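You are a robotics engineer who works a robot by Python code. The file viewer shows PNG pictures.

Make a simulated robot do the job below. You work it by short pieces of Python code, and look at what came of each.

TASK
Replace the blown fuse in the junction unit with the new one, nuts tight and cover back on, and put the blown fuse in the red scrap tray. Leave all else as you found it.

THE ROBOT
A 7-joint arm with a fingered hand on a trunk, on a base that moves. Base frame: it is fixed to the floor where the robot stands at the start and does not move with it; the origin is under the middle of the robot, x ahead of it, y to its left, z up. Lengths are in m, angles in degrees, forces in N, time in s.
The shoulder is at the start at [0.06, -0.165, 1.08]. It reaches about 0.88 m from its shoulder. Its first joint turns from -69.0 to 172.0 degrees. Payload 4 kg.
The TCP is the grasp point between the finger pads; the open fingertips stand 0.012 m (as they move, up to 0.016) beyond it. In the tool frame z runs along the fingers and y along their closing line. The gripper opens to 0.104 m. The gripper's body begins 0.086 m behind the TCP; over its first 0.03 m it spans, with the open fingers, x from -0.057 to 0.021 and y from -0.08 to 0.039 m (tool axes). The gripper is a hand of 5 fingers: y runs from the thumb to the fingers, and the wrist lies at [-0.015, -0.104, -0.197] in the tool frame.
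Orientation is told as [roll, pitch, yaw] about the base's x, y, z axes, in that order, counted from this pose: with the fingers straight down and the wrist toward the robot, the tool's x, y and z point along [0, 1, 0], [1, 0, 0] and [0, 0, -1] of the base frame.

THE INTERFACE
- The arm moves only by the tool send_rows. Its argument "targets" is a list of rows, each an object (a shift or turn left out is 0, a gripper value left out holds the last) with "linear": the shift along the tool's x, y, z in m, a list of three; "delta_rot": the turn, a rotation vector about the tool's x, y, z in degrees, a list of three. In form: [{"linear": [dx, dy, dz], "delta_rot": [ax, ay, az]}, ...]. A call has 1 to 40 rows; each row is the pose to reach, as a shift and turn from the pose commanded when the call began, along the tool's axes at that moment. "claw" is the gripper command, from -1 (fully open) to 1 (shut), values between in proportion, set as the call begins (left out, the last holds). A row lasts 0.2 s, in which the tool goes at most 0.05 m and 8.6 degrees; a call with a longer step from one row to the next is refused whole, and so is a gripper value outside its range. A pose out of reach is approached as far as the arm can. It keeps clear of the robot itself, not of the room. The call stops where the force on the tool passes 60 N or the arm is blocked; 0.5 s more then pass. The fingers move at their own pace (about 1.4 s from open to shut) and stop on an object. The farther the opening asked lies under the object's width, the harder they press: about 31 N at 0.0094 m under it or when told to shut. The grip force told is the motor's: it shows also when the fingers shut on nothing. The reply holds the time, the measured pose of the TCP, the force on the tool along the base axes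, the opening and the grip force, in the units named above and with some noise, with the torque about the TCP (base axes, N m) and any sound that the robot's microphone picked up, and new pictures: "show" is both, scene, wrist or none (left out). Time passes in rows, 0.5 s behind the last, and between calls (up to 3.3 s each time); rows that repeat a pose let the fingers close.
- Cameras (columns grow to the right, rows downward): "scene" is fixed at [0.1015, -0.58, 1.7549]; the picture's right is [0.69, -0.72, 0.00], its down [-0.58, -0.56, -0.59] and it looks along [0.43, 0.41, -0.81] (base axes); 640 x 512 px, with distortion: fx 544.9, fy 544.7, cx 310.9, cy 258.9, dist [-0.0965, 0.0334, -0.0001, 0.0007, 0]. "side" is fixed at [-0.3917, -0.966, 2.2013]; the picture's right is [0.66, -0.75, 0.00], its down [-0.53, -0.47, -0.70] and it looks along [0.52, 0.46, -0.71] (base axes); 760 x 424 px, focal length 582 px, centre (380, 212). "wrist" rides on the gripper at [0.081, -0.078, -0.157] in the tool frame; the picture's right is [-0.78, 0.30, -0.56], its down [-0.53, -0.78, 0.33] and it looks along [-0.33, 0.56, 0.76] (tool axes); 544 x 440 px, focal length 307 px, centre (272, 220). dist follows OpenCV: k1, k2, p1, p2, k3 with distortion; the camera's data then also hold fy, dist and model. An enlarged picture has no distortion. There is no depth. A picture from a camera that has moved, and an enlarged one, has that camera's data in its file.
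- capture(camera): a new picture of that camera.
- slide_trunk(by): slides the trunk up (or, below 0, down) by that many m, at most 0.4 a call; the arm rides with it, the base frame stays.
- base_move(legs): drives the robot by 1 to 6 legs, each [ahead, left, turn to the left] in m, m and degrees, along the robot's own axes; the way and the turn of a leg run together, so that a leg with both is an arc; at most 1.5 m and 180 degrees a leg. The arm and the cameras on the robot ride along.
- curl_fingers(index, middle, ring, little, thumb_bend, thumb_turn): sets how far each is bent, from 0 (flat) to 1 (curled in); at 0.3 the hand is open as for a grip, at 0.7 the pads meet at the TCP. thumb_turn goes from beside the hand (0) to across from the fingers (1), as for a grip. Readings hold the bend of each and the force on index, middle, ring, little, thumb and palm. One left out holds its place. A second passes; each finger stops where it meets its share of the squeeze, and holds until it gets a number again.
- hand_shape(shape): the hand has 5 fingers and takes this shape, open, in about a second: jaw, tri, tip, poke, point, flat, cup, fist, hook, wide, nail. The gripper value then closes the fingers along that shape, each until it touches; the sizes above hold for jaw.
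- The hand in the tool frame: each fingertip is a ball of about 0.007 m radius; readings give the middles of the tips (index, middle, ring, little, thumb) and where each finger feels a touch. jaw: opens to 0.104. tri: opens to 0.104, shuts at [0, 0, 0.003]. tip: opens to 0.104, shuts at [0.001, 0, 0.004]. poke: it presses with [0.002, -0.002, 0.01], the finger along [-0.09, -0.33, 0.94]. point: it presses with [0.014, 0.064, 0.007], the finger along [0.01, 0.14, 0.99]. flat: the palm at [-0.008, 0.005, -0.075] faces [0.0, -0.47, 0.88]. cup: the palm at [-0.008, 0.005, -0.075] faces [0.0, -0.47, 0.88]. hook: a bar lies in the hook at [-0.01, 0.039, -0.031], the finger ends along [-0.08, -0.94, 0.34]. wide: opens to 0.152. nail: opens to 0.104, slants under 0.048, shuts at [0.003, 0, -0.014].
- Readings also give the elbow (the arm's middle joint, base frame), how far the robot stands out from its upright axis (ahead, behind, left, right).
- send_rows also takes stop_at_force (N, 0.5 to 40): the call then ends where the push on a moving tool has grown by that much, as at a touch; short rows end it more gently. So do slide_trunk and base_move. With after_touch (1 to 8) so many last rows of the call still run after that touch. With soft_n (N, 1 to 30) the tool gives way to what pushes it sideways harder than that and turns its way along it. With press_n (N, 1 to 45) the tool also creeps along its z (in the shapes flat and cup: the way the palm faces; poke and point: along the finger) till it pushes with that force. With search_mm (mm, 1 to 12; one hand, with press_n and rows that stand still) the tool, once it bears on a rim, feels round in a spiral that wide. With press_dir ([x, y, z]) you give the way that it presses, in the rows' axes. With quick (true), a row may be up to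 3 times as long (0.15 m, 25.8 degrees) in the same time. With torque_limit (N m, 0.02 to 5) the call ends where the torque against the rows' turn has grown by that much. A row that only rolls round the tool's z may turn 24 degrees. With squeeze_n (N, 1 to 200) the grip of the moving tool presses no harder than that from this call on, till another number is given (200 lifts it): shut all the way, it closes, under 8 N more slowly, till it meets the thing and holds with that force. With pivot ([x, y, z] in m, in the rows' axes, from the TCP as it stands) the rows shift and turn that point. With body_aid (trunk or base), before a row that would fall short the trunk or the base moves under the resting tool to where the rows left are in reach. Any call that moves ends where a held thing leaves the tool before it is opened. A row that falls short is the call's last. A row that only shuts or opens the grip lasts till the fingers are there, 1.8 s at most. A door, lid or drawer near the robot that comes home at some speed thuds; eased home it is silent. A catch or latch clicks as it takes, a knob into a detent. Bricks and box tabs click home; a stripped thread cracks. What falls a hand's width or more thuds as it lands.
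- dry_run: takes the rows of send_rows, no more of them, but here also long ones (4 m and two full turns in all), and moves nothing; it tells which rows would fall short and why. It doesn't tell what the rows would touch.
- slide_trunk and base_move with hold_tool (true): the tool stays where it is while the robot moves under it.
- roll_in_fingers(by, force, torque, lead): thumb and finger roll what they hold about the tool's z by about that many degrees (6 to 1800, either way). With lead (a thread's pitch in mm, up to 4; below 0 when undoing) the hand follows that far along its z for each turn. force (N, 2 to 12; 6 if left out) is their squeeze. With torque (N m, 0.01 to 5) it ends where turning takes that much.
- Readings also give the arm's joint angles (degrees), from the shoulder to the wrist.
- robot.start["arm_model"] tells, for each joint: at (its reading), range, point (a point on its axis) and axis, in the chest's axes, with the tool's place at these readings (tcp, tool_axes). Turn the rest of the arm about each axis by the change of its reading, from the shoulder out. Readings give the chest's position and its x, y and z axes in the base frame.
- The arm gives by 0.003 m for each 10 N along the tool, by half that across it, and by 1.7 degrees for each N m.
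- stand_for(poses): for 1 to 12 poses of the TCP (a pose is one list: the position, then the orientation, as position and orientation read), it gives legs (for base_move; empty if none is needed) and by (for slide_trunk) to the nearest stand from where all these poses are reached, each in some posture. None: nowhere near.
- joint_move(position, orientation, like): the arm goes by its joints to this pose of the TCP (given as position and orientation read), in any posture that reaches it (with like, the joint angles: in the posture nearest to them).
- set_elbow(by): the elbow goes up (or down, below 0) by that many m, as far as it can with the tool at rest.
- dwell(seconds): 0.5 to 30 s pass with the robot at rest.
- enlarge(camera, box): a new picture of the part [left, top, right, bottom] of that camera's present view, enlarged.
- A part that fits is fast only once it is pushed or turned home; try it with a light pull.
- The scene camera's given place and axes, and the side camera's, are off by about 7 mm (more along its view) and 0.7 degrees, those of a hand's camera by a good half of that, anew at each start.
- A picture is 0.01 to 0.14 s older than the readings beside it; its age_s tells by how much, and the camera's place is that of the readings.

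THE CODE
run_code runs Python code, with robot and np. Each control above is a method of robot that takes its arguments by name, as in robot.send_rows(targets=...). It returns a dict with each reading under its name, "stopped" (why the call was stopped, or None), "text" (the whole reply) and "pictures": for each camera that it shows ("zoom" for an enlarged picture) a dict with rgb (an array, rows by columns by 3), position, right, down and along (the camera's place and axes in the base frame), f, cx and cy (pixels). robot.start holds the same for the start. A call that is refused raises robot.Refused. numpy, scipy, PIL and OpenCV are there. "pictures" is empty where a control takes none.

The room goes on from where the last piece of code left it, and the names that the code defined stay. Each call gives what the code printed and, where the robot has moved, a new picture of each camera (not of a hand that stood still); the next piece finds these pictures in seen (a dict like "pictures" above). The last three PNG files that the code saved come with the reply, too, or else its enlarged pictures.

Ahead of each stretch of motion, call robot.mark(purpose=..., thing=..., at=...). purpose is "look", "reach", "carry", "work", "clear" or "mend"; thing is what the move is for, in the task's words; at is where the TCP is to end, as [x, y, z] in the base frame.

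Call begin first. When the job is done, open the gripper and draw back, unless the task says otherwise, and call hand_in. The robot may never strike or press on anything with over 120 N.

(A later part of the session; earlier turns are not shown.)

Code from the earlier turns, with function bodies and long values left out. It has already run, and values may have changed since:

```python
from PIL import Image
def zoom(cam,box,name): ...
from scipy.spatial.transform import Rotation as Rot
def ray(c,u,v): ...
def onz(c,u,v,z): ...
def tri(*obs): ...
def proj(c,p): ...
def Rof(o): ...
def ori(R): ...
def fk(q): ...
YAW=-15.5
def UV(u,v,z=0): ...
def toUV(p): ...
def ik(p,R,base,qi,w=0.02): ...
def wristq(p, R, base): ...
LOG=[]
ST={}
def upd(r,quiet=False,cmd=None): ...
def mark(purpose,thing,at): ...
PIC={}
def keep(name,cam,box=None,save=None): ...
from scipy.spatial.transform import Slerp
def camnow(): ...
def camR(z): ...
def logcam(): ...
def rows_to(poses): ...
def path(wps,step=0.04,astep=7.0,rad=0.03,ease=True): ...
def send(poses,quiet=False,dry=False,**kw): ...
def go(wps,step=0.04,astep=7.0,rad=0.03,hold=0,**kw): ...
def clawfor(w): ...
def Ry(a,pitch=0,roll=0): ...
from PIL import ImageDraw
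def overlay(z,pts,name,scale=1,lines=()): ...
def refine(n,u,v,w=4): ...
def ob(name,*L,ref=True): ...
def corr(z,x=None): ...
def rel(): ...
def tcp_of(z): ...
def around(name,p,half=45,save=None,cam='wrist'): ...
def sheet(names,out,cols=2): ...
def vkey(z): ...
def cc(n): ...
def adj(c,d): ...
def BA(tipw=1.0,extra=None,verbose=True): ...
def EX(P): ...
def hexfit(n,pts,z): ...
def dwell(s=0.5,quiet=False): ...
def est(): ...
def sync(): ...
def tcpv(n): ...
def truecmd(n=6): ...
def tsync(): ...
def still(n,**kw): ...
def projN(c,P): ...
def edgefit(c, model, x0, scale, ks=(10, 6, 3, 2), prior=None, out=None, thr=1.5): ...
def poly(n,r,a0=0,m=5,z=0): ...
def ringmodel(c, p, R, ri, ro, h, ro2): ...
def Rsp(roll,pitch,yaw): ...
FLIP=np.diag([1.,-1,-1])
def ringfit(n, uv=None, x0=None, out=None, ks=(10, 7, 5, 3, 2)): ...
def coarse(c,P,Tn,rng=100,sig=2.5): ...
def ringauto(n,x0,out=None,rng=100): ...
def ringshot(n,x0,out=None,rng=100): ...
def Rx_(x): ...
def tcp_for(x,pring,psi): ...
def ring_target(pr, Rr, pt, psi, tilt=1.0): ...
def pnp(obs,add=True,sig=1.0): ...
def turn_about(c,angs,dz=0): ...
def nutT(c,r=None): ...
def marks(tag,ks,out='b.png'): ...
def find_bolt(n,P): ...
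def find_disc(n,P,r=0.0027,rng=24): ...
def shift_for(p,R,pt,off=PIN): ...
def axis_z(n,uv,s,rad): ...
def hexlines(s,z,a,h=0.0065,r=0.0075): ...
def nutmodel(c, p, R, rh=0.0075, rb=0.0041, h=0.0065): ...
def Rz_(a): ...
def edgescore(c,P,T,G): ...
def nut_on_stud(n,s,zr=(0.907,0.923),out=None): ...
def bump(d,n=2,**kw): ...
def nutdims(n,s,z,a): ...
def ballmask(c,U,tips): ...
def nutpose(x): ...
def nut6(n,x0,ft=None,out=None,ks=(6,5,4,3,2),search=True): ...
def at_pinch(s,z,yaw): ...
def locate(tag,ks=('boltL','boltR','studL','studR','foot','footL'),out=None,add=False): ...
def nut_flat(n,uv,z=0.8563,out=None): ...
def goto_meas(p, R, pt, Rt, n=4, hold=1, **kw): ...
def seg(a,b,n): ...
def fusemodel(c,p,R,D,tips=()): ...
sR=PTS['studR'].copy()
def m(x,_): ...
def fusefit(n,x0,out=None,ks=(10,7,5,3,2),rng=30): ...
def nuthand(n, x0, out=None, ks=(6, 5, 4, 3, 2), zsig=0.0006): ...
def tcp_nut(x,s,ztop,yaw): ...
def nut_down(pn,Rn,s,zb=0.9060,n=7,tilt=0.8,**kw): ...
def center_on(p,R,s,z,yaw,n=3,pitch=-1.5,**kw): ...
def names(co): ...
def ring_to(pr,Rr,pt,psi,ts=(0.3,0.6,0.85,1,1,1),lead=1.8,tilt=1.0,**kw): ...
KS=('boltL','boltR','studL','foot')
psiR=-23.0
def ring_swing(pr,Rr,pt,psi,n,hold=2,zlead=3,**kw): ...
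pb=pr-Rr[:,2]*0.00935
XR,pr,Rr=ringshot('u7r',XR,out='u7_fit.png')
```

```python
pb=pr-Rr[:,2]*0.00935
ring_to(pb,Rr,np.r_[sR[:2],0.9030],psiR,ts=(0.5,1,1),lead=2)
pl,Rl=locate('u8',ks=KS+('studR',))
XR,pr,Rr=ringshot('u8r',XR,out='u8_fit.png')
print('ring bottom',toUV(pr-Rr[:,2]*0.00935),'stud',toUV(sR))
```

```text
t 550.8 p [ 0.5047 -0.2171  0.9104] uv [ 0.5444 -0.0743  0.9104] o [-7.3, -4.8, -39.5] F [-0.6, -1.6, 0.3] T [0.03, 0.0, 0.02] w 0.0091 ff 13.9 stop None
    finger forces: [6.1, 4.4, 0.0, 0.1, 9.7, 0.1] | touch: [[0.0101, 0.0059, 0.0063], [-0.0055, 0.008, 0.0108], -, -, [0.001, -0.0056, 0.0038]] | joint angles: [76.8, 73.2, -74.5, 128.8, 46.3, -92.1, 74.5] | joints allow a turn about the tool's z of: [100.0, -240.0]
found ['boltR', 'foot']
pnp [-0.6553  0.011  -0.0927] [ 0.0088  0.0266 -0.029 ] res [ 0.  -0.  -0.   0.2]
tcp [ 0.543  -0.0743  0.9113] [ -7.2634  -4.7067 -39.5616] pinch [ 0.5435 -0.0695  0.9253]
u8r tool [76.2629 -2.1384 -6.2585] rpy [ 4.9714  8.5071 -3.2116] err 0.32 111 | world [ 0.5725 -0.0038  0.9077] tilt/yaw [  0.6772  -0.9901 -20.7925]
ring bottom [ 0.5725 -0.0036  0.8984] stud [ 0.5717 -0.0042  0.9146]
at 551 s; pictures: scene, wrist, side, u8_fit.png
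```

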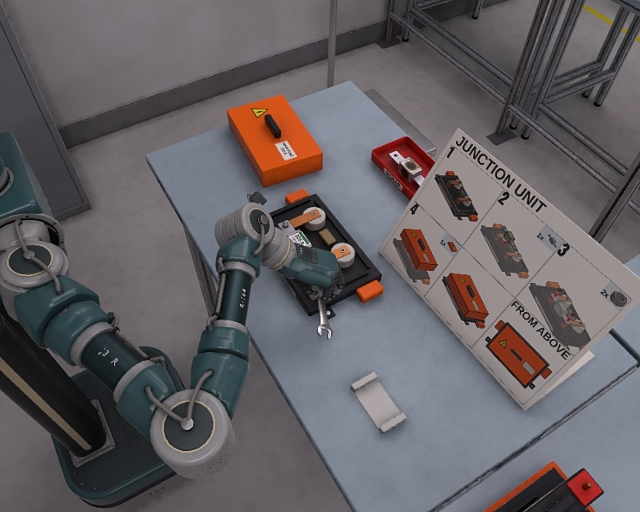

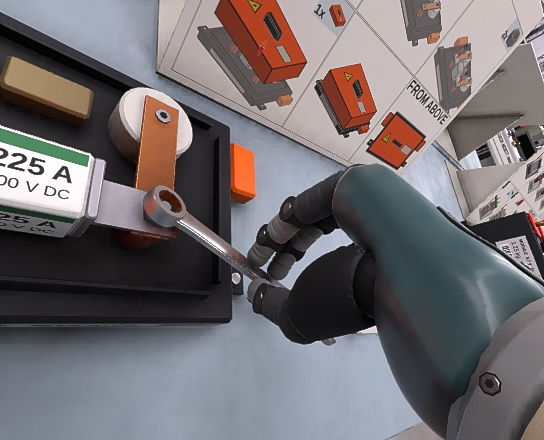

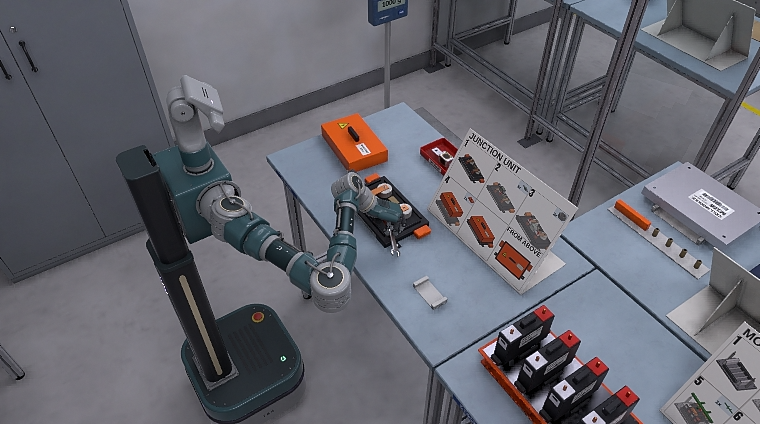

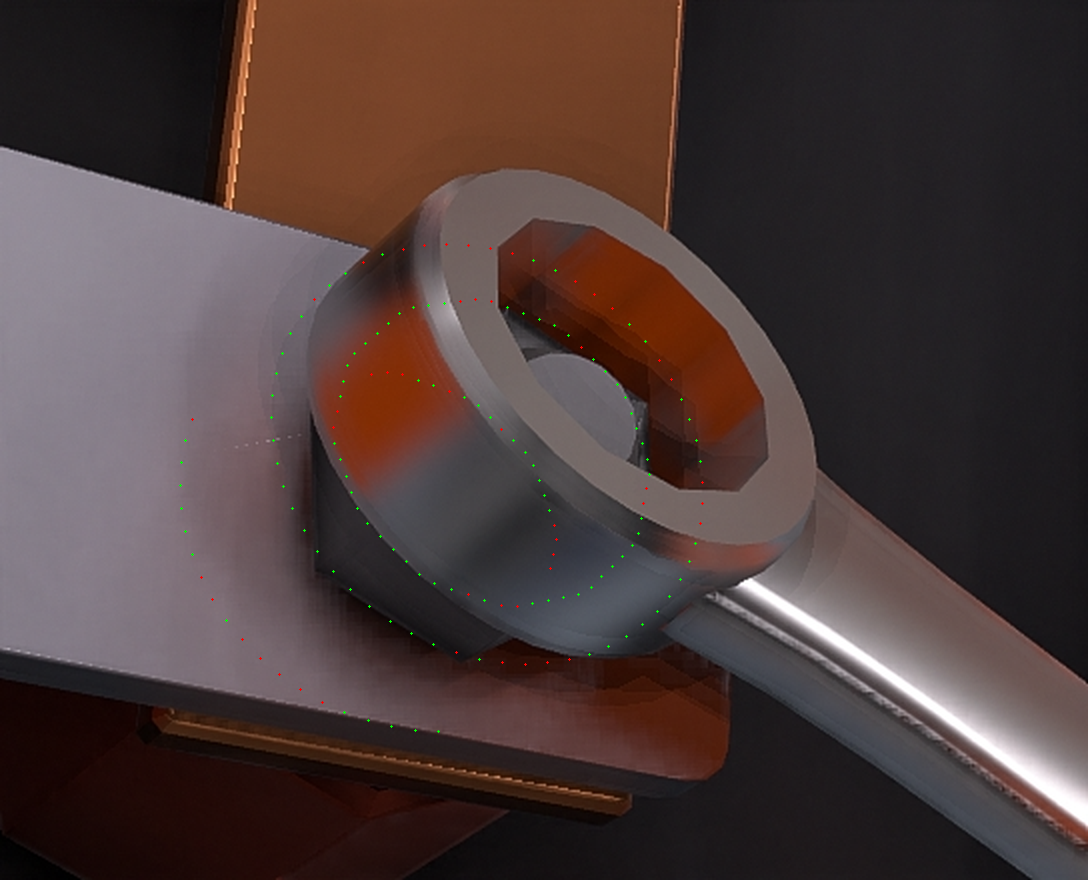

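```python
print(ST['r']['fingertips'])
XR,pr,Rr=ringshot('u8r2',[0.073,0.001,-0.016,28,13,0],out='u8_fit.png')
print('ring bottom',toUV(pr-Rr[:,2]*0.00935),'axis',toUV(Rr[:,2]),'dir',toUV(Rr[:,0]),'open end',toUV(pr-0.148*Rr[:,0]))
keep('u8g','wrist',[215,225,325,314],save='u8g.png')
keep('u8s','scene',[285,255,375,345],save='u8s.png')
```

```text
[[0.0096, 0.0106, 0.0041], [-0.0075, 0.0101, 0.0039], [-0.0251, -0.0041, -0.066], [-0.0369, -0.006, -0.0714], [-0.0004, -0.01, 0.0017]]
u8r2 tool [ 73.8985   1.3417 -14.48  ] rpy [28.6392 12.1998 -0.2659] err 0.22 134 | world [ 0.5745 -0.0061  0.9164] tilt/yaw [ 23.949   -4.8984 -23.3956]
ring bottom [ 0.5713 -0.0039  0.9079] axis [ 0.3416 -0.2328  0.9106] dir [0.3956 0.9144 0.0854] open end [ 0.516  -0.1414  0.9038]
at 551 s; pictures: u8_fit.png, u8g.png, u8s.png
```

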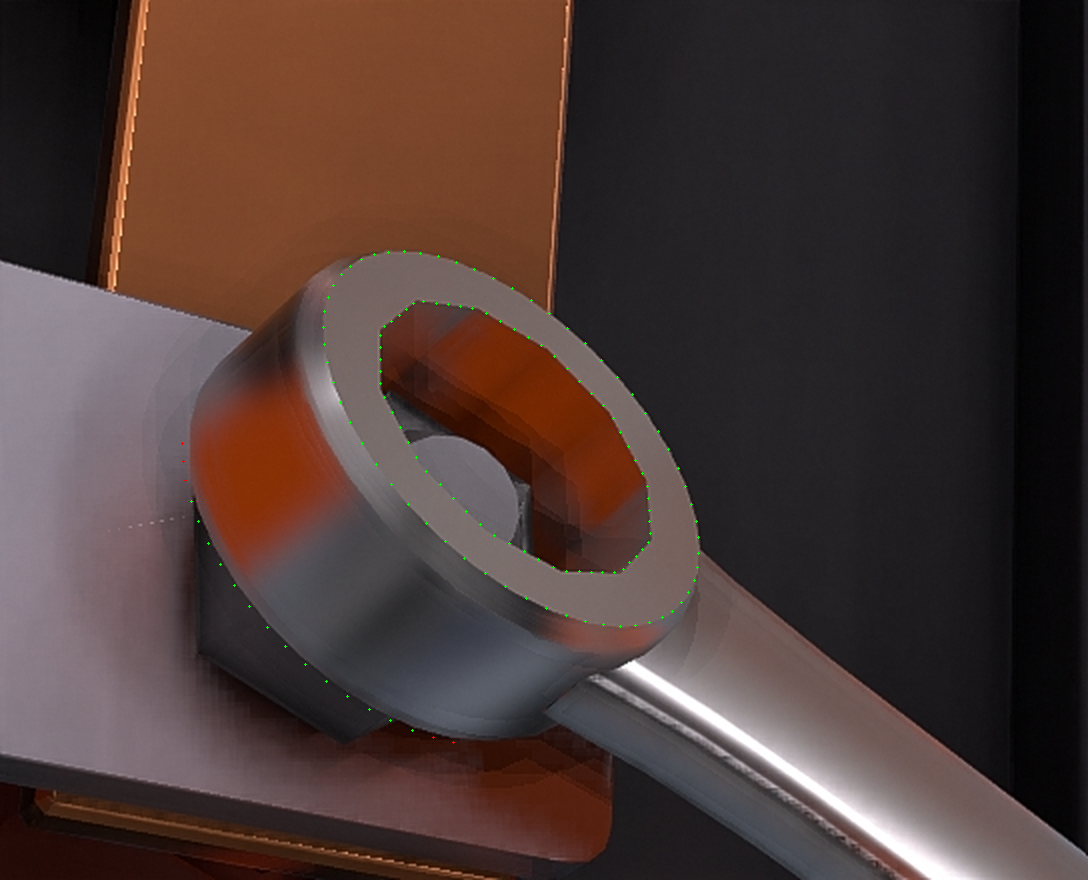

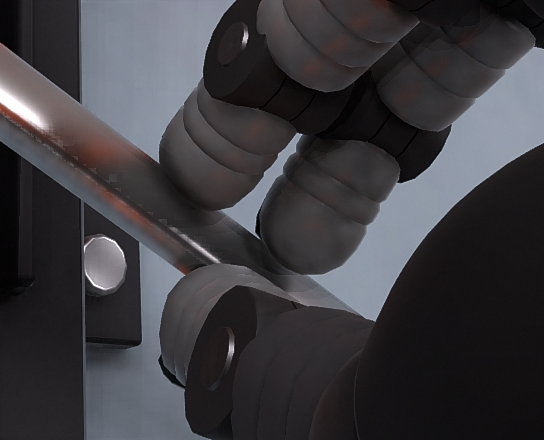

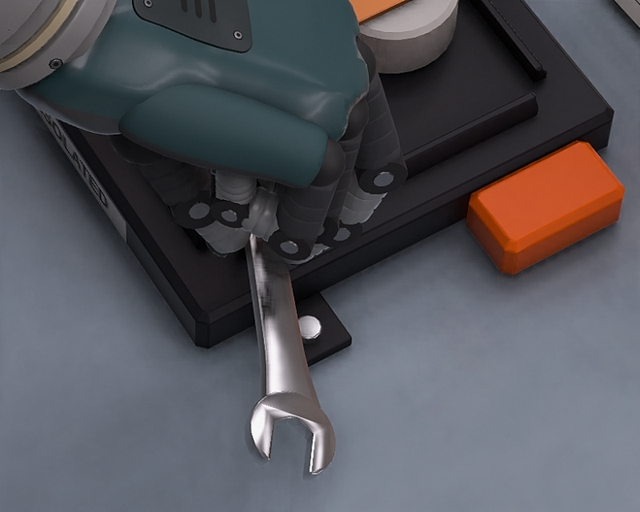

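```python
xh=XR.copy();xh[3]=12
pt,Rt=tcp_for(xh,UV(0.536,-0.2125,0.890),0);print(toUV(pt),ori(Rt))
mark('mend','spanner',pt)
p0=ST['cp'].copy();Ra=ST['cR'].copy()
send([(p0+[0,0,z],Ra) for z in (0.006,0.015)],squeeze_n=6)
XR,pr,Rr=ringshot('u9r',XR,out='u9_fit.png')
print('ring bottom',toUV(pr-Rr[:,2]*0.00935),'axis',toUV(Rr[:,2]),'dir',toUV(Rr[:,0]),'open end',toUV(pr-0.148*Rr[:,0]))
```

```text
[ 0.534  -0.2878  0.8911] [-12.1445 -12.0561 -15.7657]
t 551.8 p [ 0.5023 -0.2156  0.9215] uv [ 0.5416 -0.0735  0.9215] o [-7.2, -4.8, -39.5] F [-0.1, 0.1, -0.5] T [-0.01, -0.02, 0.02] w 0.0001 ff 5.5 stop stopped in row 2: the held thing left the tool; the commanded pose is now the measured one
    finger forces: [0.0, 0.0, 0.0, 0.0, 0.1, 0.0] | joint angles: [77.7, 73.1, -73.3, 129.0, 47.7, -93.3, 73.8] | joints allow a turn about the tool's z of: [100.0, -240.0] | stopped in row 2: the held thing left the tool; the commanded pose is now the measured one
u9r tool [ 74.9768  -3.1014 -13.7293] rpy [ 24.7138  20.1789 -12.544 ] err 0.39 78 | world [ 0.5713 -0.0036  0.9265] tilt/yaw [ 21.5151 -11.9947 -10.8255]
ring bottom [ 0.5683 -0.0012  0.918 ] axis [ 0.3239 -0.2588  0.91  ] dir [0.1837 0.9608 0.2078] open end [ 0.5441 -0.1458  0.8957]
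at 552 s; pictures: scene, wrist, side, u9_fit.png
```

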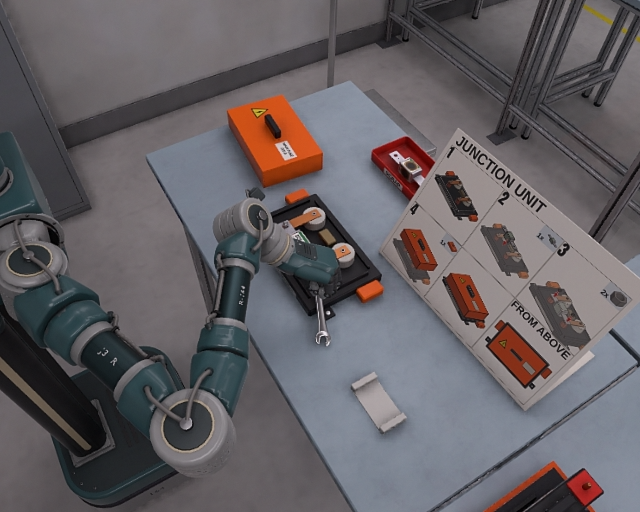

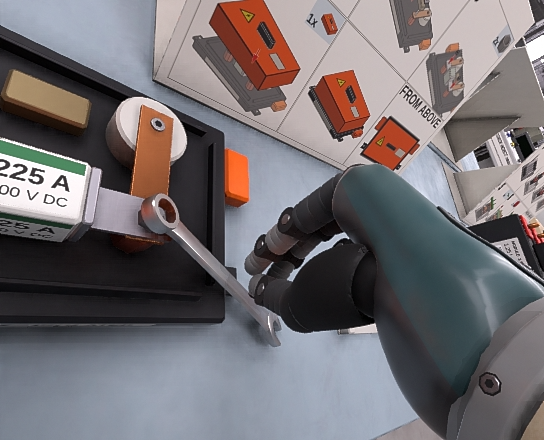

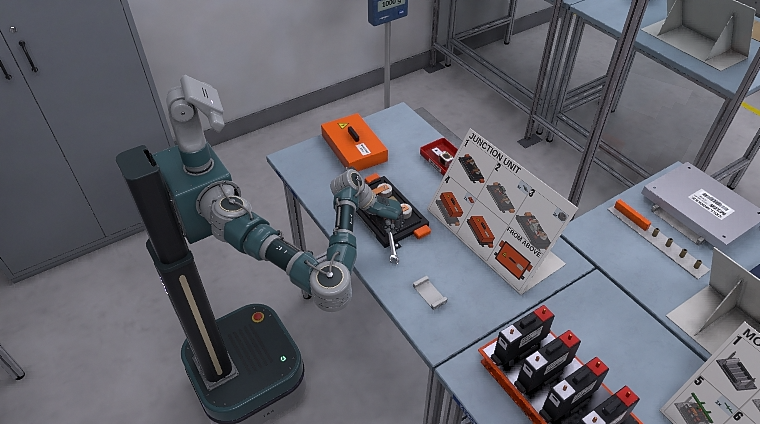

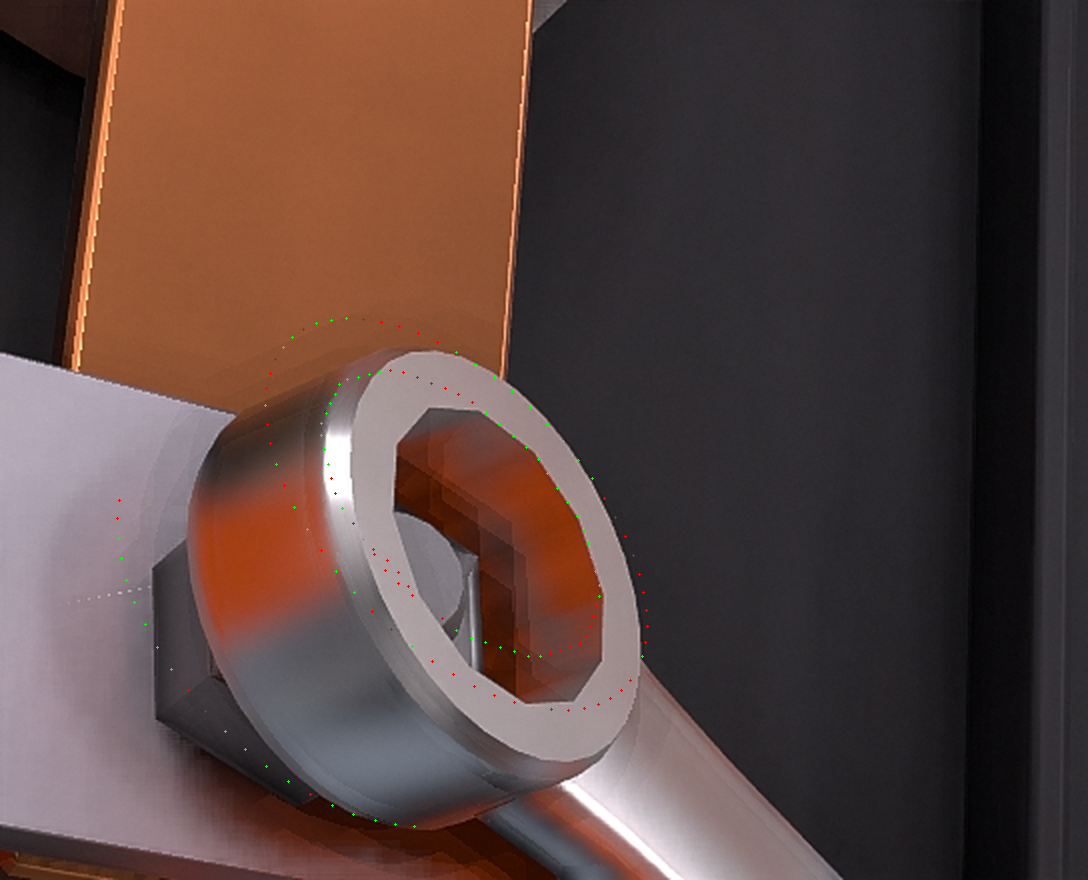

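```python
pl,Rl=locate('v1',ks=('boltR','foot'))
x0=np.r_[Rl.T@(UV(0.573,-0.008,0.9175)-pl),22,29,0]
XRs,pr,Rr=ringshot('v1r',x0,out='v1_fit.png')
print('ring bottom',toUV(pr-Rr[:,2]*0.00935),'axis',toUV(Rr[:,2]),'dir',toUV(Rr[:,0]),'open end',toUV(pr-0.148*Rr[:,0]-Rr[:,2]*0.0047))
keep('v1w','wrist',[130,180,350,358],save='v1w.png')
keep('v1s','scene',[280,262,380,362],save='v1s.png')
```

```text
found ['boltR']
pnp [-0.4383  1.1287 -1.168 ] [0.0556 0.0441 0.0116] res [-0.2  0.2]
tcp [ 0.5427 -0.0734  0.9214] [ -7.2835  -4.7539 -39.4401] pinch [ 0.5432 -0.0686  0.9353]
v1r tool [72.0713  1.304  -3.3997] rpy [23.6244 27.4402  1.7968] err 0.2 133 | world [ 0.5736 -0.0084  0.9157] tilt/yaw [ 18.3169 -20.2285 -23.8893]
ring bottom [ 0.5721 -0.0044  0.9074] axis [ 0.1544 -0.4274  0.8908] dir [0.38   0.8579 0.3458] open end [ 0.5166 -0.1334  0.8604]
at 552 s; pictures: v1_fit.png, v1w.png, v1s.png
```

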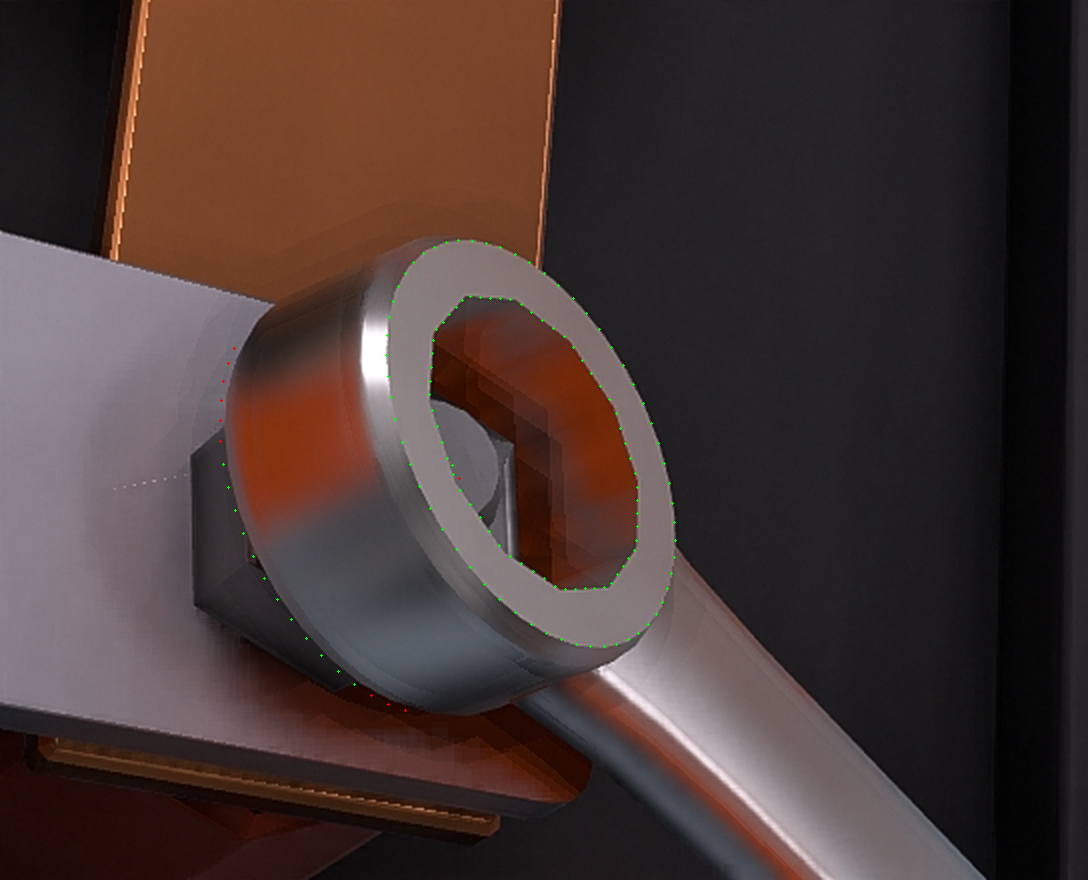

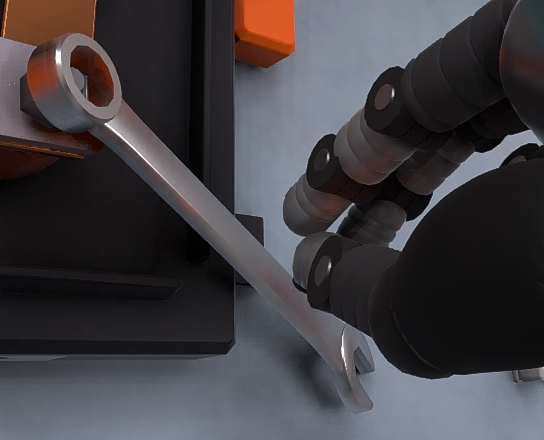

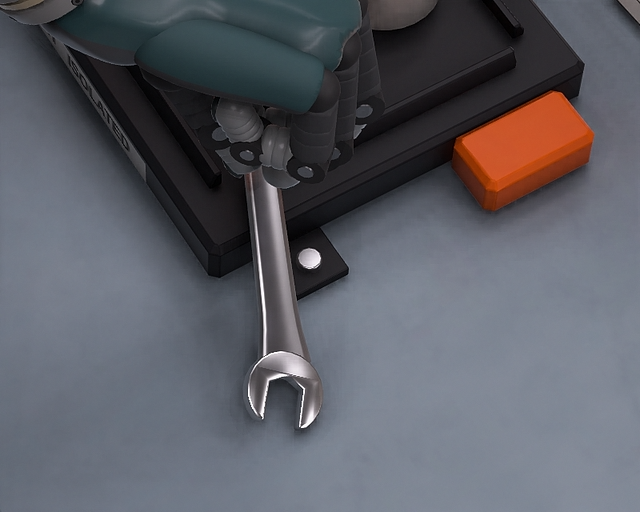

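```python
import linecache
def tri2(obs):
    A=np.zeros((3,3));b=np.zeros(3)
    for n_,uv in obs:
        c_=cc(n_);a_=onz(c_,*uv,0.85);b_=onz(c_,*uv,0.9);d_=(b_-a_)/np.linalg.norm(b_-a_);M=np.eye(3)-np.outer(d_,d_);A+=M;b+=M@a_
    P=np.linalg.solve(A,b);return toUV(P),[np.round(np.array(proj(cc(n_),P))-uv,1) for n_,uv in obs]
print('corner top',tri2([('dr_w',(190,220)),('dr_s',(184,193)),('v1s',(213,250)),('pk1z',(98,83))]))
print('rib end',tri2([('dr_w',(219,96)),('dr_s',(211,127)),('pk1z',(226,44))]))
M_=pr-Rr[:,2]*0.0047
for s__ in (0.076,0.082,0.088):
    m=M_-s__*Rr[:,0];yy=-Rr[:,1]
    print(s__,'mid',toUV(m),'idx',toUV(m+0.0085*Rr[:,0]+0.019*yy),'middle',toUV(m-0.0088*Rr[:,0]+0.019*yy),'thumb',toUV(m-0.019*yy))
# check the shank line against the pictures
I=Image.fromarray(PIC['v1w']['rgb']);d_=ImageDraw.Draw(I);J=Image.fromarray(PIC['v1s']['rgb']);e_=ImageDraw.Draw(J)
for s__ in np.arange(0,0.151,0.0125):
    for w in (-0.006,0.006):
        for dd_,n_ in ((d_,'v1w'),(e_,'v1s')):
            u_,v_=proj(cc(n_),M_-s__*Rr[:,0]+w*Rr[:,1]);dd_.ellipse([u_-1.5,v_-1.5,u_+1.5,v_+1.5],fill=(0,255,0))
I.save('v1w_o.png');J.save('v1s_o.png')
```

```text
corner top (array([ 0.5219, -0.0755,  0.8709]), [array([-0.5,  1.6]), array([-2.4, -2.7]), array([ 3.3, -0.9]), array([-4.3,  4.9])])
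rib end (array([ 0.5451, -0.0596,  0.879 ]), [array([ 1.5, -1.8]), array([-0.9,  0.9]), array([0.2, 0.2])])
0.076 mid [ 0.5439 -0.0716  0.8853] idx [ 0.5645 -0.0698  0.8826] middle [ 0.5579 -0.0846  0.8766] thumb [ 0.5266 -0.0662  0.8909]
0.082 mid [ 0.5417 -0.0768  0.8832] idx [ 0.5622 -0.0749  0.8805] middle [ 0.5557 -0.0897  0.8745] thumb [ 0.5243 -0.0714  0.8888]
0.088 mid [ 0.5394 -0.0819  0.8811] idx [ 0.5599 -0.0801  0.8784] middle [ 0.5534 -0.0949  0.8725] thumb [ 0.5221 -0.0765  0.8867]
at 552 s; pictures: v1w_o.png, v1s_o.png
```

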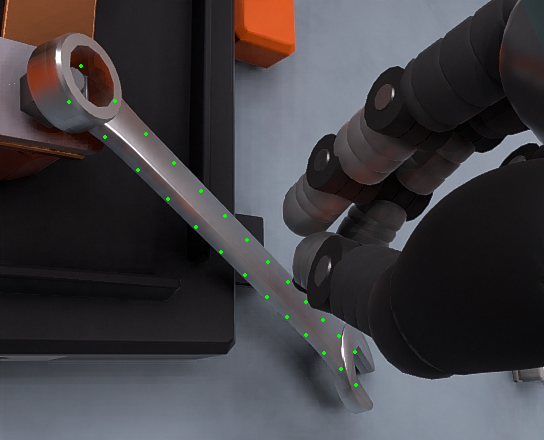

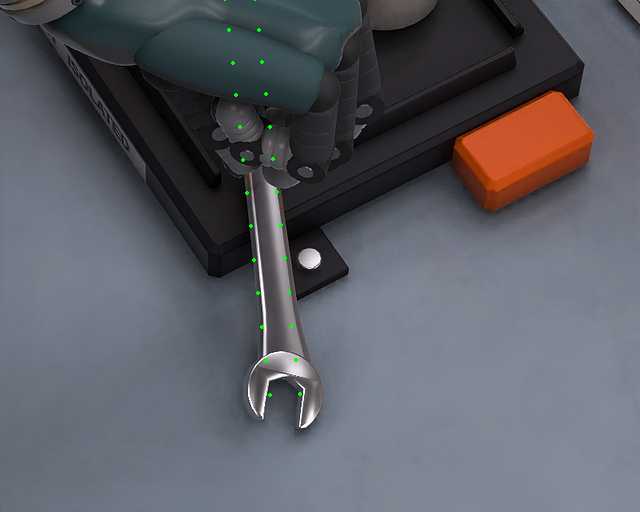

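```python
XG=np.array([0,0,0,3,-2,0.]);XG[:3]=np.array([0,0,0.003])+Rx_(XG)@[0.078,0,0.0047];print(XG)
def tcp_on(pr,Rr,x):
    R_=Rr@Rx_(x).T;return pr-R_@x[:3],R_
pg,Rg=tcp_on(pr,Rr,XG);print(toUV(pg),ori(Rg))
tsync()
mark('mend','spanner',pg)
wps=[(pg-Rg[:,2]*0.022,Rg)]
go(wps,dry=True,astep=6)
go(wps,hold=3,astep=6,claw=clawfor(0.027))
pl,Rl=locate('v2',ks=('boltR','foot','boltL'))
x0=np.r_[Rl.T@(pr-pl),Rot.from_matrix(Rl.T@Rr@FLIP.T).as_euler('xyz',degrees=True)]
XRs,pr,Rr=ringshot('v2r',x0,out='v2_fit.png')
keep('v2w','wrist',[130,180,350,358])
M_=pr-Rr[:,2]*0.0047
I=Image.fromarray(PIC['v2w']['rgb']);d_=ImageDraw.Draw(I)
for s__ in np.arange(0,0.151,0.0125):
    for w in (-0.006,0.006):
        u_,v_=proj(cc('v2w'),M_-s__*Rr[:,0]+w*Rr[:,1]);d_.ellipse([u_-1.5,v_-1.5,u_+1.5,v_+1.5],fill=(0,255,0))
I.save('v2w_o.png')
```

```text
[ 0.0781  0.0002  0.001   3.     -2.      0.    ]
[ 0.5435 -0.0747  0.8872] [ 22.9101  14.3512 -33.9795]
7 rows every row is in reach
fingertips at the last pose, as now bent (base frame): [[0.512, -0.221, 0.906], [0.502, -0.234, 0.899], [0.481, -0.266, 0.949], [0.473, -0.276, 0.95], [0.498, -0.222, 0.906]]
t 554.0 p [ 0.5044 -0.2265  0.9055] uv [ 0.5466 -0.0835  0.9055] o [23.6, 14.5, -33.9] F [0.0, 0.3, 0.1] T [0.03, 0.0, -0.01] w 0.0246 ff 0.1 stop None
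    mean force: [-0.32, 0.04, 0.1] | finger forces: [0.0, 0.0, 0.0, 0.0, 0.0, 0.0] | joint angles: [71.3, 85.5, -69.2, 113.3, 84.8, -62.0, 57.9] | joints allow a turn about the tool's z of: [150.0, -190.0]
found ['boltR']
pnp [0.2288 0.1859 0.1718] [ 0.0117 -0.0194  0.0053] res [-0.1 -0.1]
tcp [ 0.5457 -0.083   0.9057] [ 23.5758  14.4769 -33.9735] pinch [ 0.5478 -0.0871  0.9198]
v2r tool [76.9281 -0.0721 21.875 ] rpy [ 2.0032 -2.5331 -0.1531] err 0.25 152 | world [ 0.5733 -0.0086  0.9161] tilt/yaw [ 17.405  -20.3852 -23.8098]
at 554 s; pictures: scene, wrist, side, v2_fit.png, v2w_o.png
```

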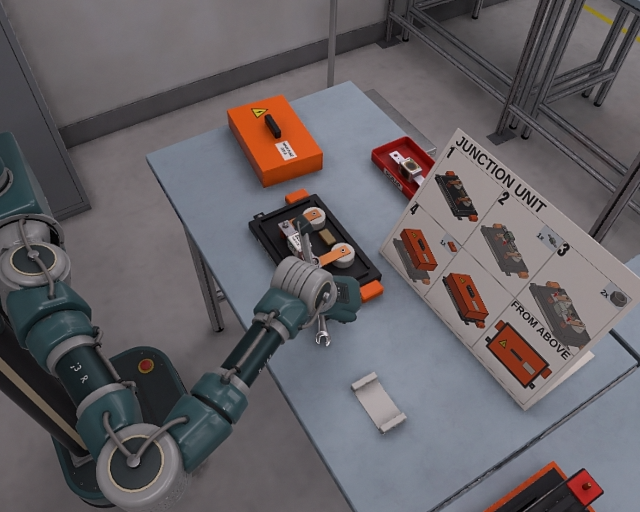

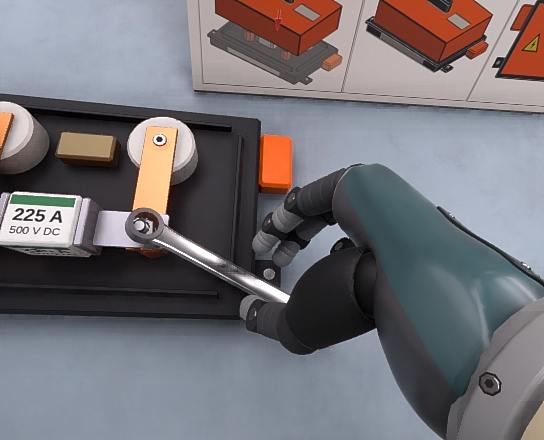

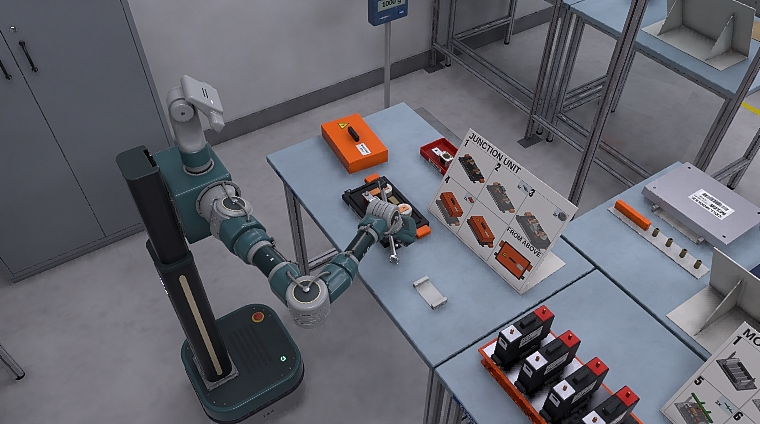

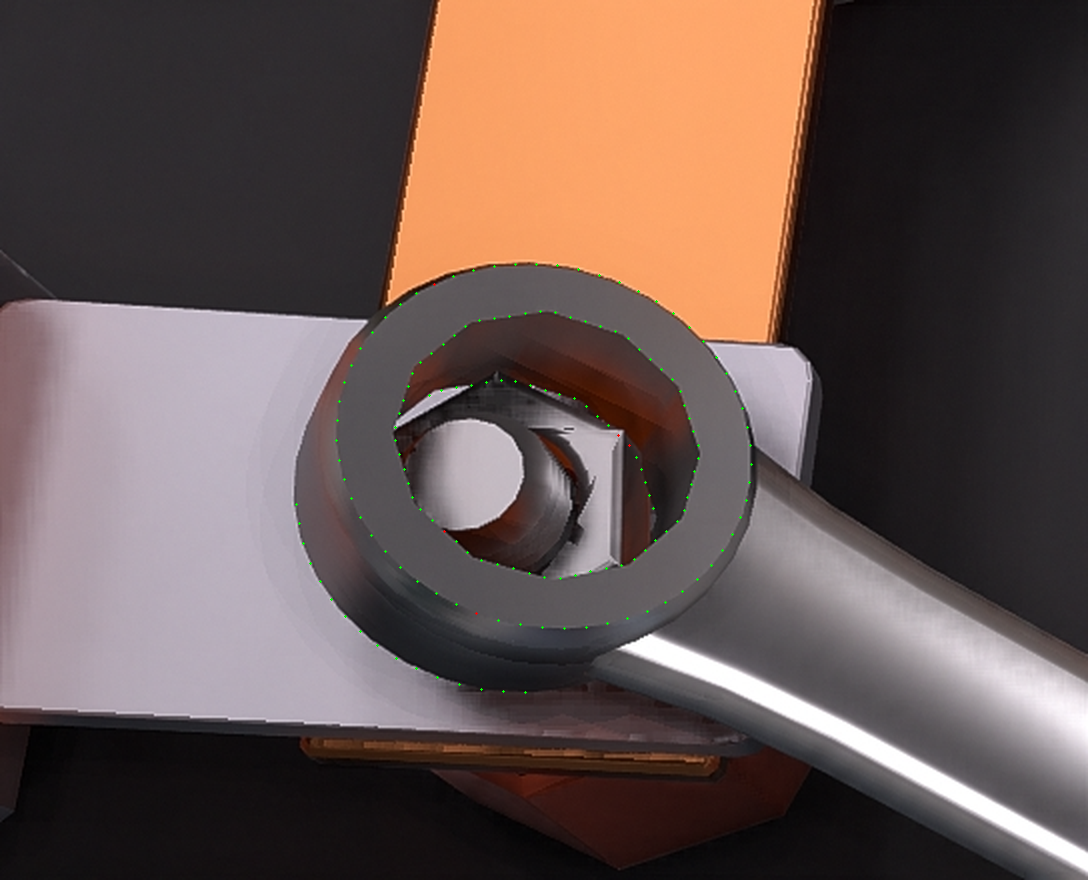

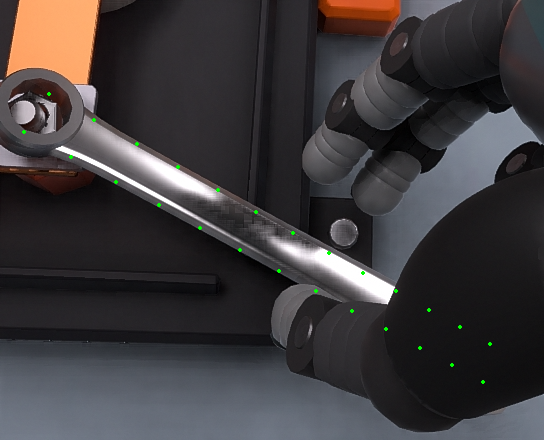

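```python
pg,Rg=tcp_on(pr,Rr,XG)
goto_meas(pl,Rl,pg,Rg,n=5,hold=2,stop_at_force=2.5)
XRs,pr2,Rr2=ringshot('v3r',XG,out='v3_fit.png')
def midplane(x): 
    R_=Rx_(x);return (x[:3]-R_@[x[0],0,0.0047])*1000
print('shank at TCP (mm)',midplane(XRs),ST['r']['fingertips'])
```

```text
t 555.7 p [ 0.5038 -0.2184  0.888 ] uv [ 0.5438 -0.0758  0.888 ] o [22.9, 13.5, -34.1] F [0.2, 0.2, 0.3] T [-0.01, -0.02, 0.01] w 0.0246 ff 0.2 stop None
    mean force: [0.06, -0.08, -0.28] | finger forces: [0.0, 0.1, 0.0, 0.0, 0.0, 0.0] | joint angles: [69.4, 85.5, -70.4, 115.4, 81.0, -59.3, 60.5] | joints allow a turn about the tool's z of: [140.0, -200.0]
v3r tool [78.4235  0.7658  2.2456] rpy [ 2.8174 -1.9111  0.3873] err 0.27 153 | world [ 0.5741 -0.0092  0.9157] tilt/yaw [ 17.392  -20.423  -24.1323]
shank at TCP (mm) [-0.1096  0.004   4.3221] [[0.0091, 0.0201, 0.0039], [-0.0093, 0.021, 0.0042], [-0.0245, -0.0074, -0.0549], [-0.0371, -0.0074, -0.0618], [-0.0003, -0.0199, 0.0038]]
at 556 s; pictures: scene, wrist, side, v3_fit.png
```

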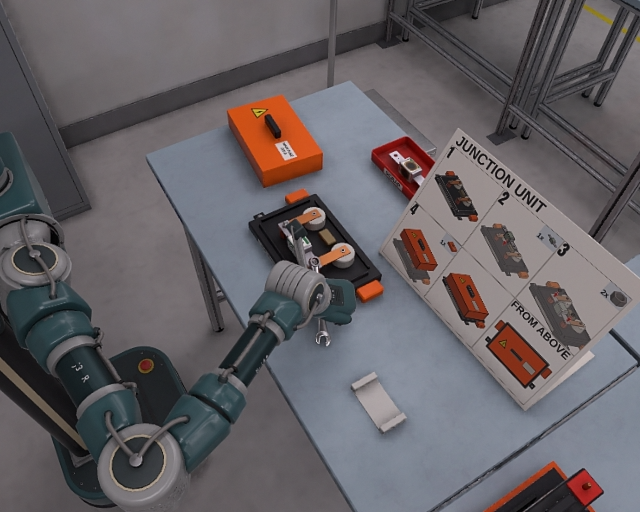

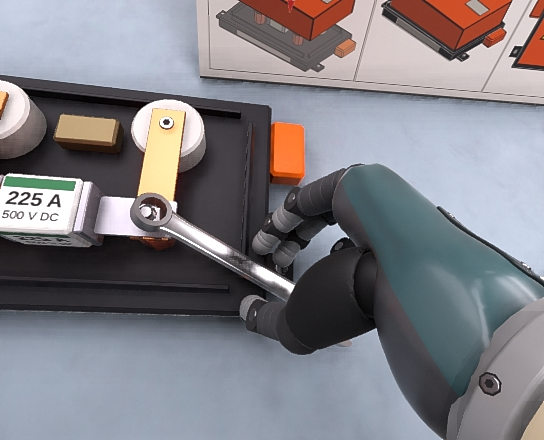

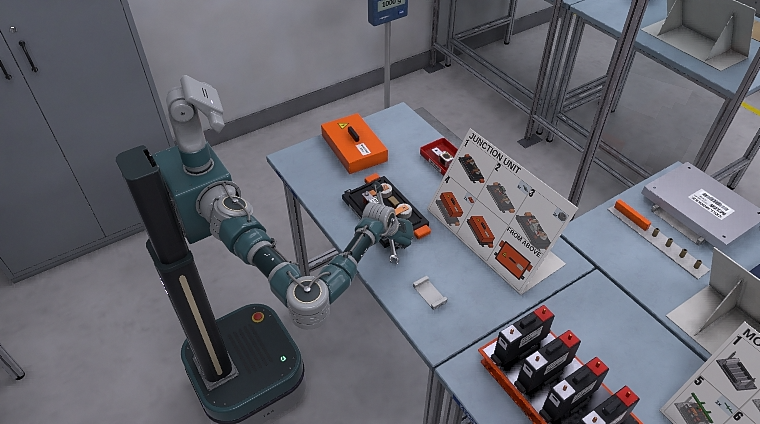

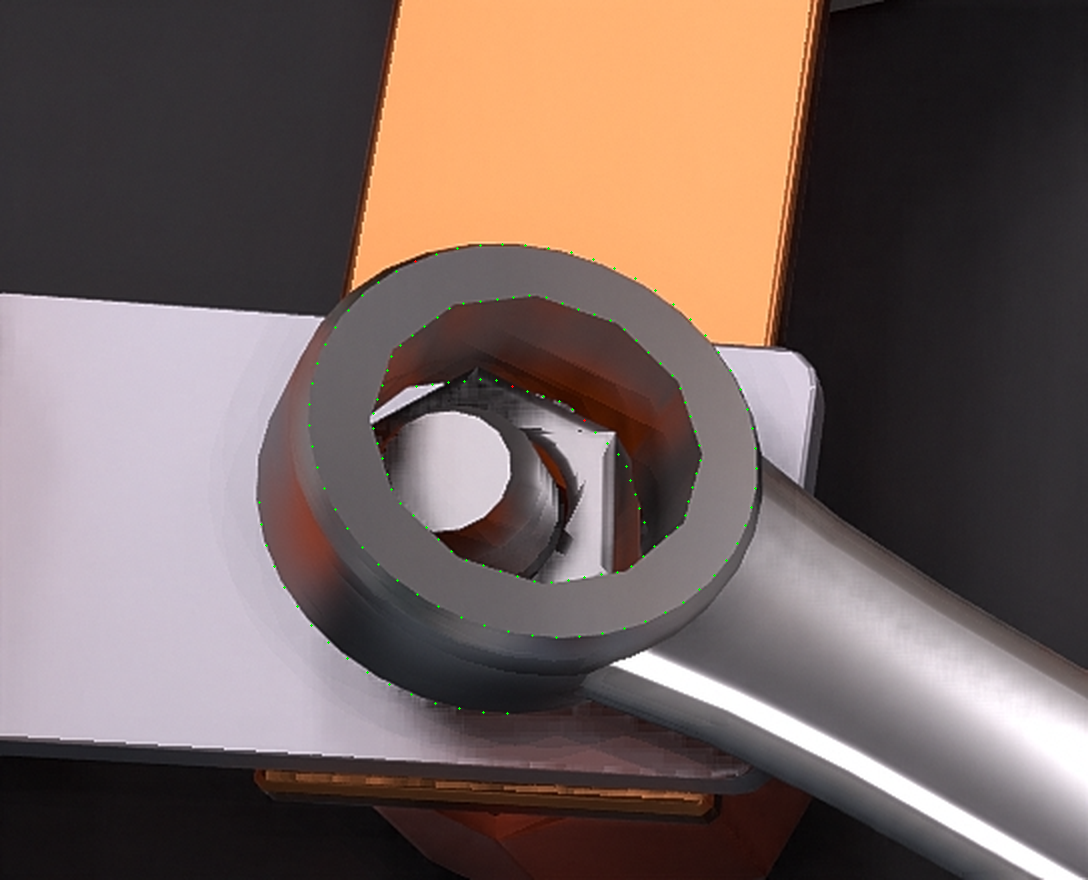

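```python
send([(ST['cp']+ST['cR'][:,2]*0.0015,ST['cR'])]*2)
XRs,pr2,Rr2=ringshot('v4r',XG);print(midplane(XRs))
if 1.8<midplane(XRs)[2]<3.7:
    r=still(1,claw=1,squeeze_n=14)
    pl,Rl=locate('v5',ks=('boltR','foot','boltL'))
    XR,pr,Rr=ringshot('v5r',XRs,out='v5_fit.png');print(midplane(XR),r['fingertips'])
    print('ring bottom',toUV(pr-Rr[:,2]*0.00935))
```

```text
t 556.3 p [ 0.503  -0.2175  0.8876] uv [ 0.5428 -0.0752  0.8876] o [22.9, 13.5, -34.1] F [-0.2, 0.4, 0.0] T [-0.01, -0.01, 0.01] w 0.0246 ff 0.0 stop None
    finger forces: [0.1, 0.0, 0.0, 0.0, 0.0, 0.0] | joint angles: [69.3, 85.4, -70.5, 115.5, 80.8, -59.2, 60.8] | joints allow a turn about the tool's z of: [140.0, -200.0]
v4r tool [77.6523  0.7206  0.8933] rpy [ 2.922  -2.1274  0.5378] err 0.29 153 | world [ 0.5728 -0.0101  0.9151] tilt/yaw [ 17.487  -20.039  -24.2784]
[-0.115  -0.249   2.7014]
t 557.6 p [ 0.5037 -0.2179  0.8869] uv [ 0.5436 -0.0754  0.8869] o [23.0, 13.5, -34.4] F [0.9, -2.5, -0.8] T [0.01, 0.05, -0.07] w 0.0066 ff 10.5 stop None
    mean force: [0.03, -1.32, 0.23] | finger forces: [8.6, 5.7, 0.0, 0.0, 12.0, 0.0] | touch: [[0.0102, 0.0079, 0.0066], [-0.0084, 0.0072, 0.0043], -, -, [-0.0001, -0.0067, 0.0028]] | joint angles: [69.3, 85.4, -70.5, 115.5, 80.7, -59.3, 60.9] | joints allow a turn about the tool's z of: [140.0, -200.0]
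found ['boltR']
pnp [0.2897 0.6993 0.2526] [ 0.0295 -0.0241  0.0197] res [-0.1 -0.1]
tcp [ 0.543  -0.0752  0.8873] [ 22.9731  13.4496 -34.1718] pinch [ 0.5449 -0.0791  0.9015]
v5r tool [78.5729  0.1792  1.1613] rpy [ 1.7708 -1.6878  0.746 ] err 0.29 155 | world [ 0.573  -0.0085  0.9161] tilt/yaw [ 16.4584 -20.4871 -24.6205]
[-0.0957 -0.9904  3.5427] [[0.0087, 0.0112, 0.0042], [-0.008, 0.0116, 0.0042], [-0.0256, -0.0074, -0.0579], [-0.0359, -0.008, -0.0639], [0.0006, -0.0118, 0.0025]]
ring bottom [ 0.5719 -0.0046  0.9077]
at 558 s; pictures: scene, wrist, side, v5_fit.png
```

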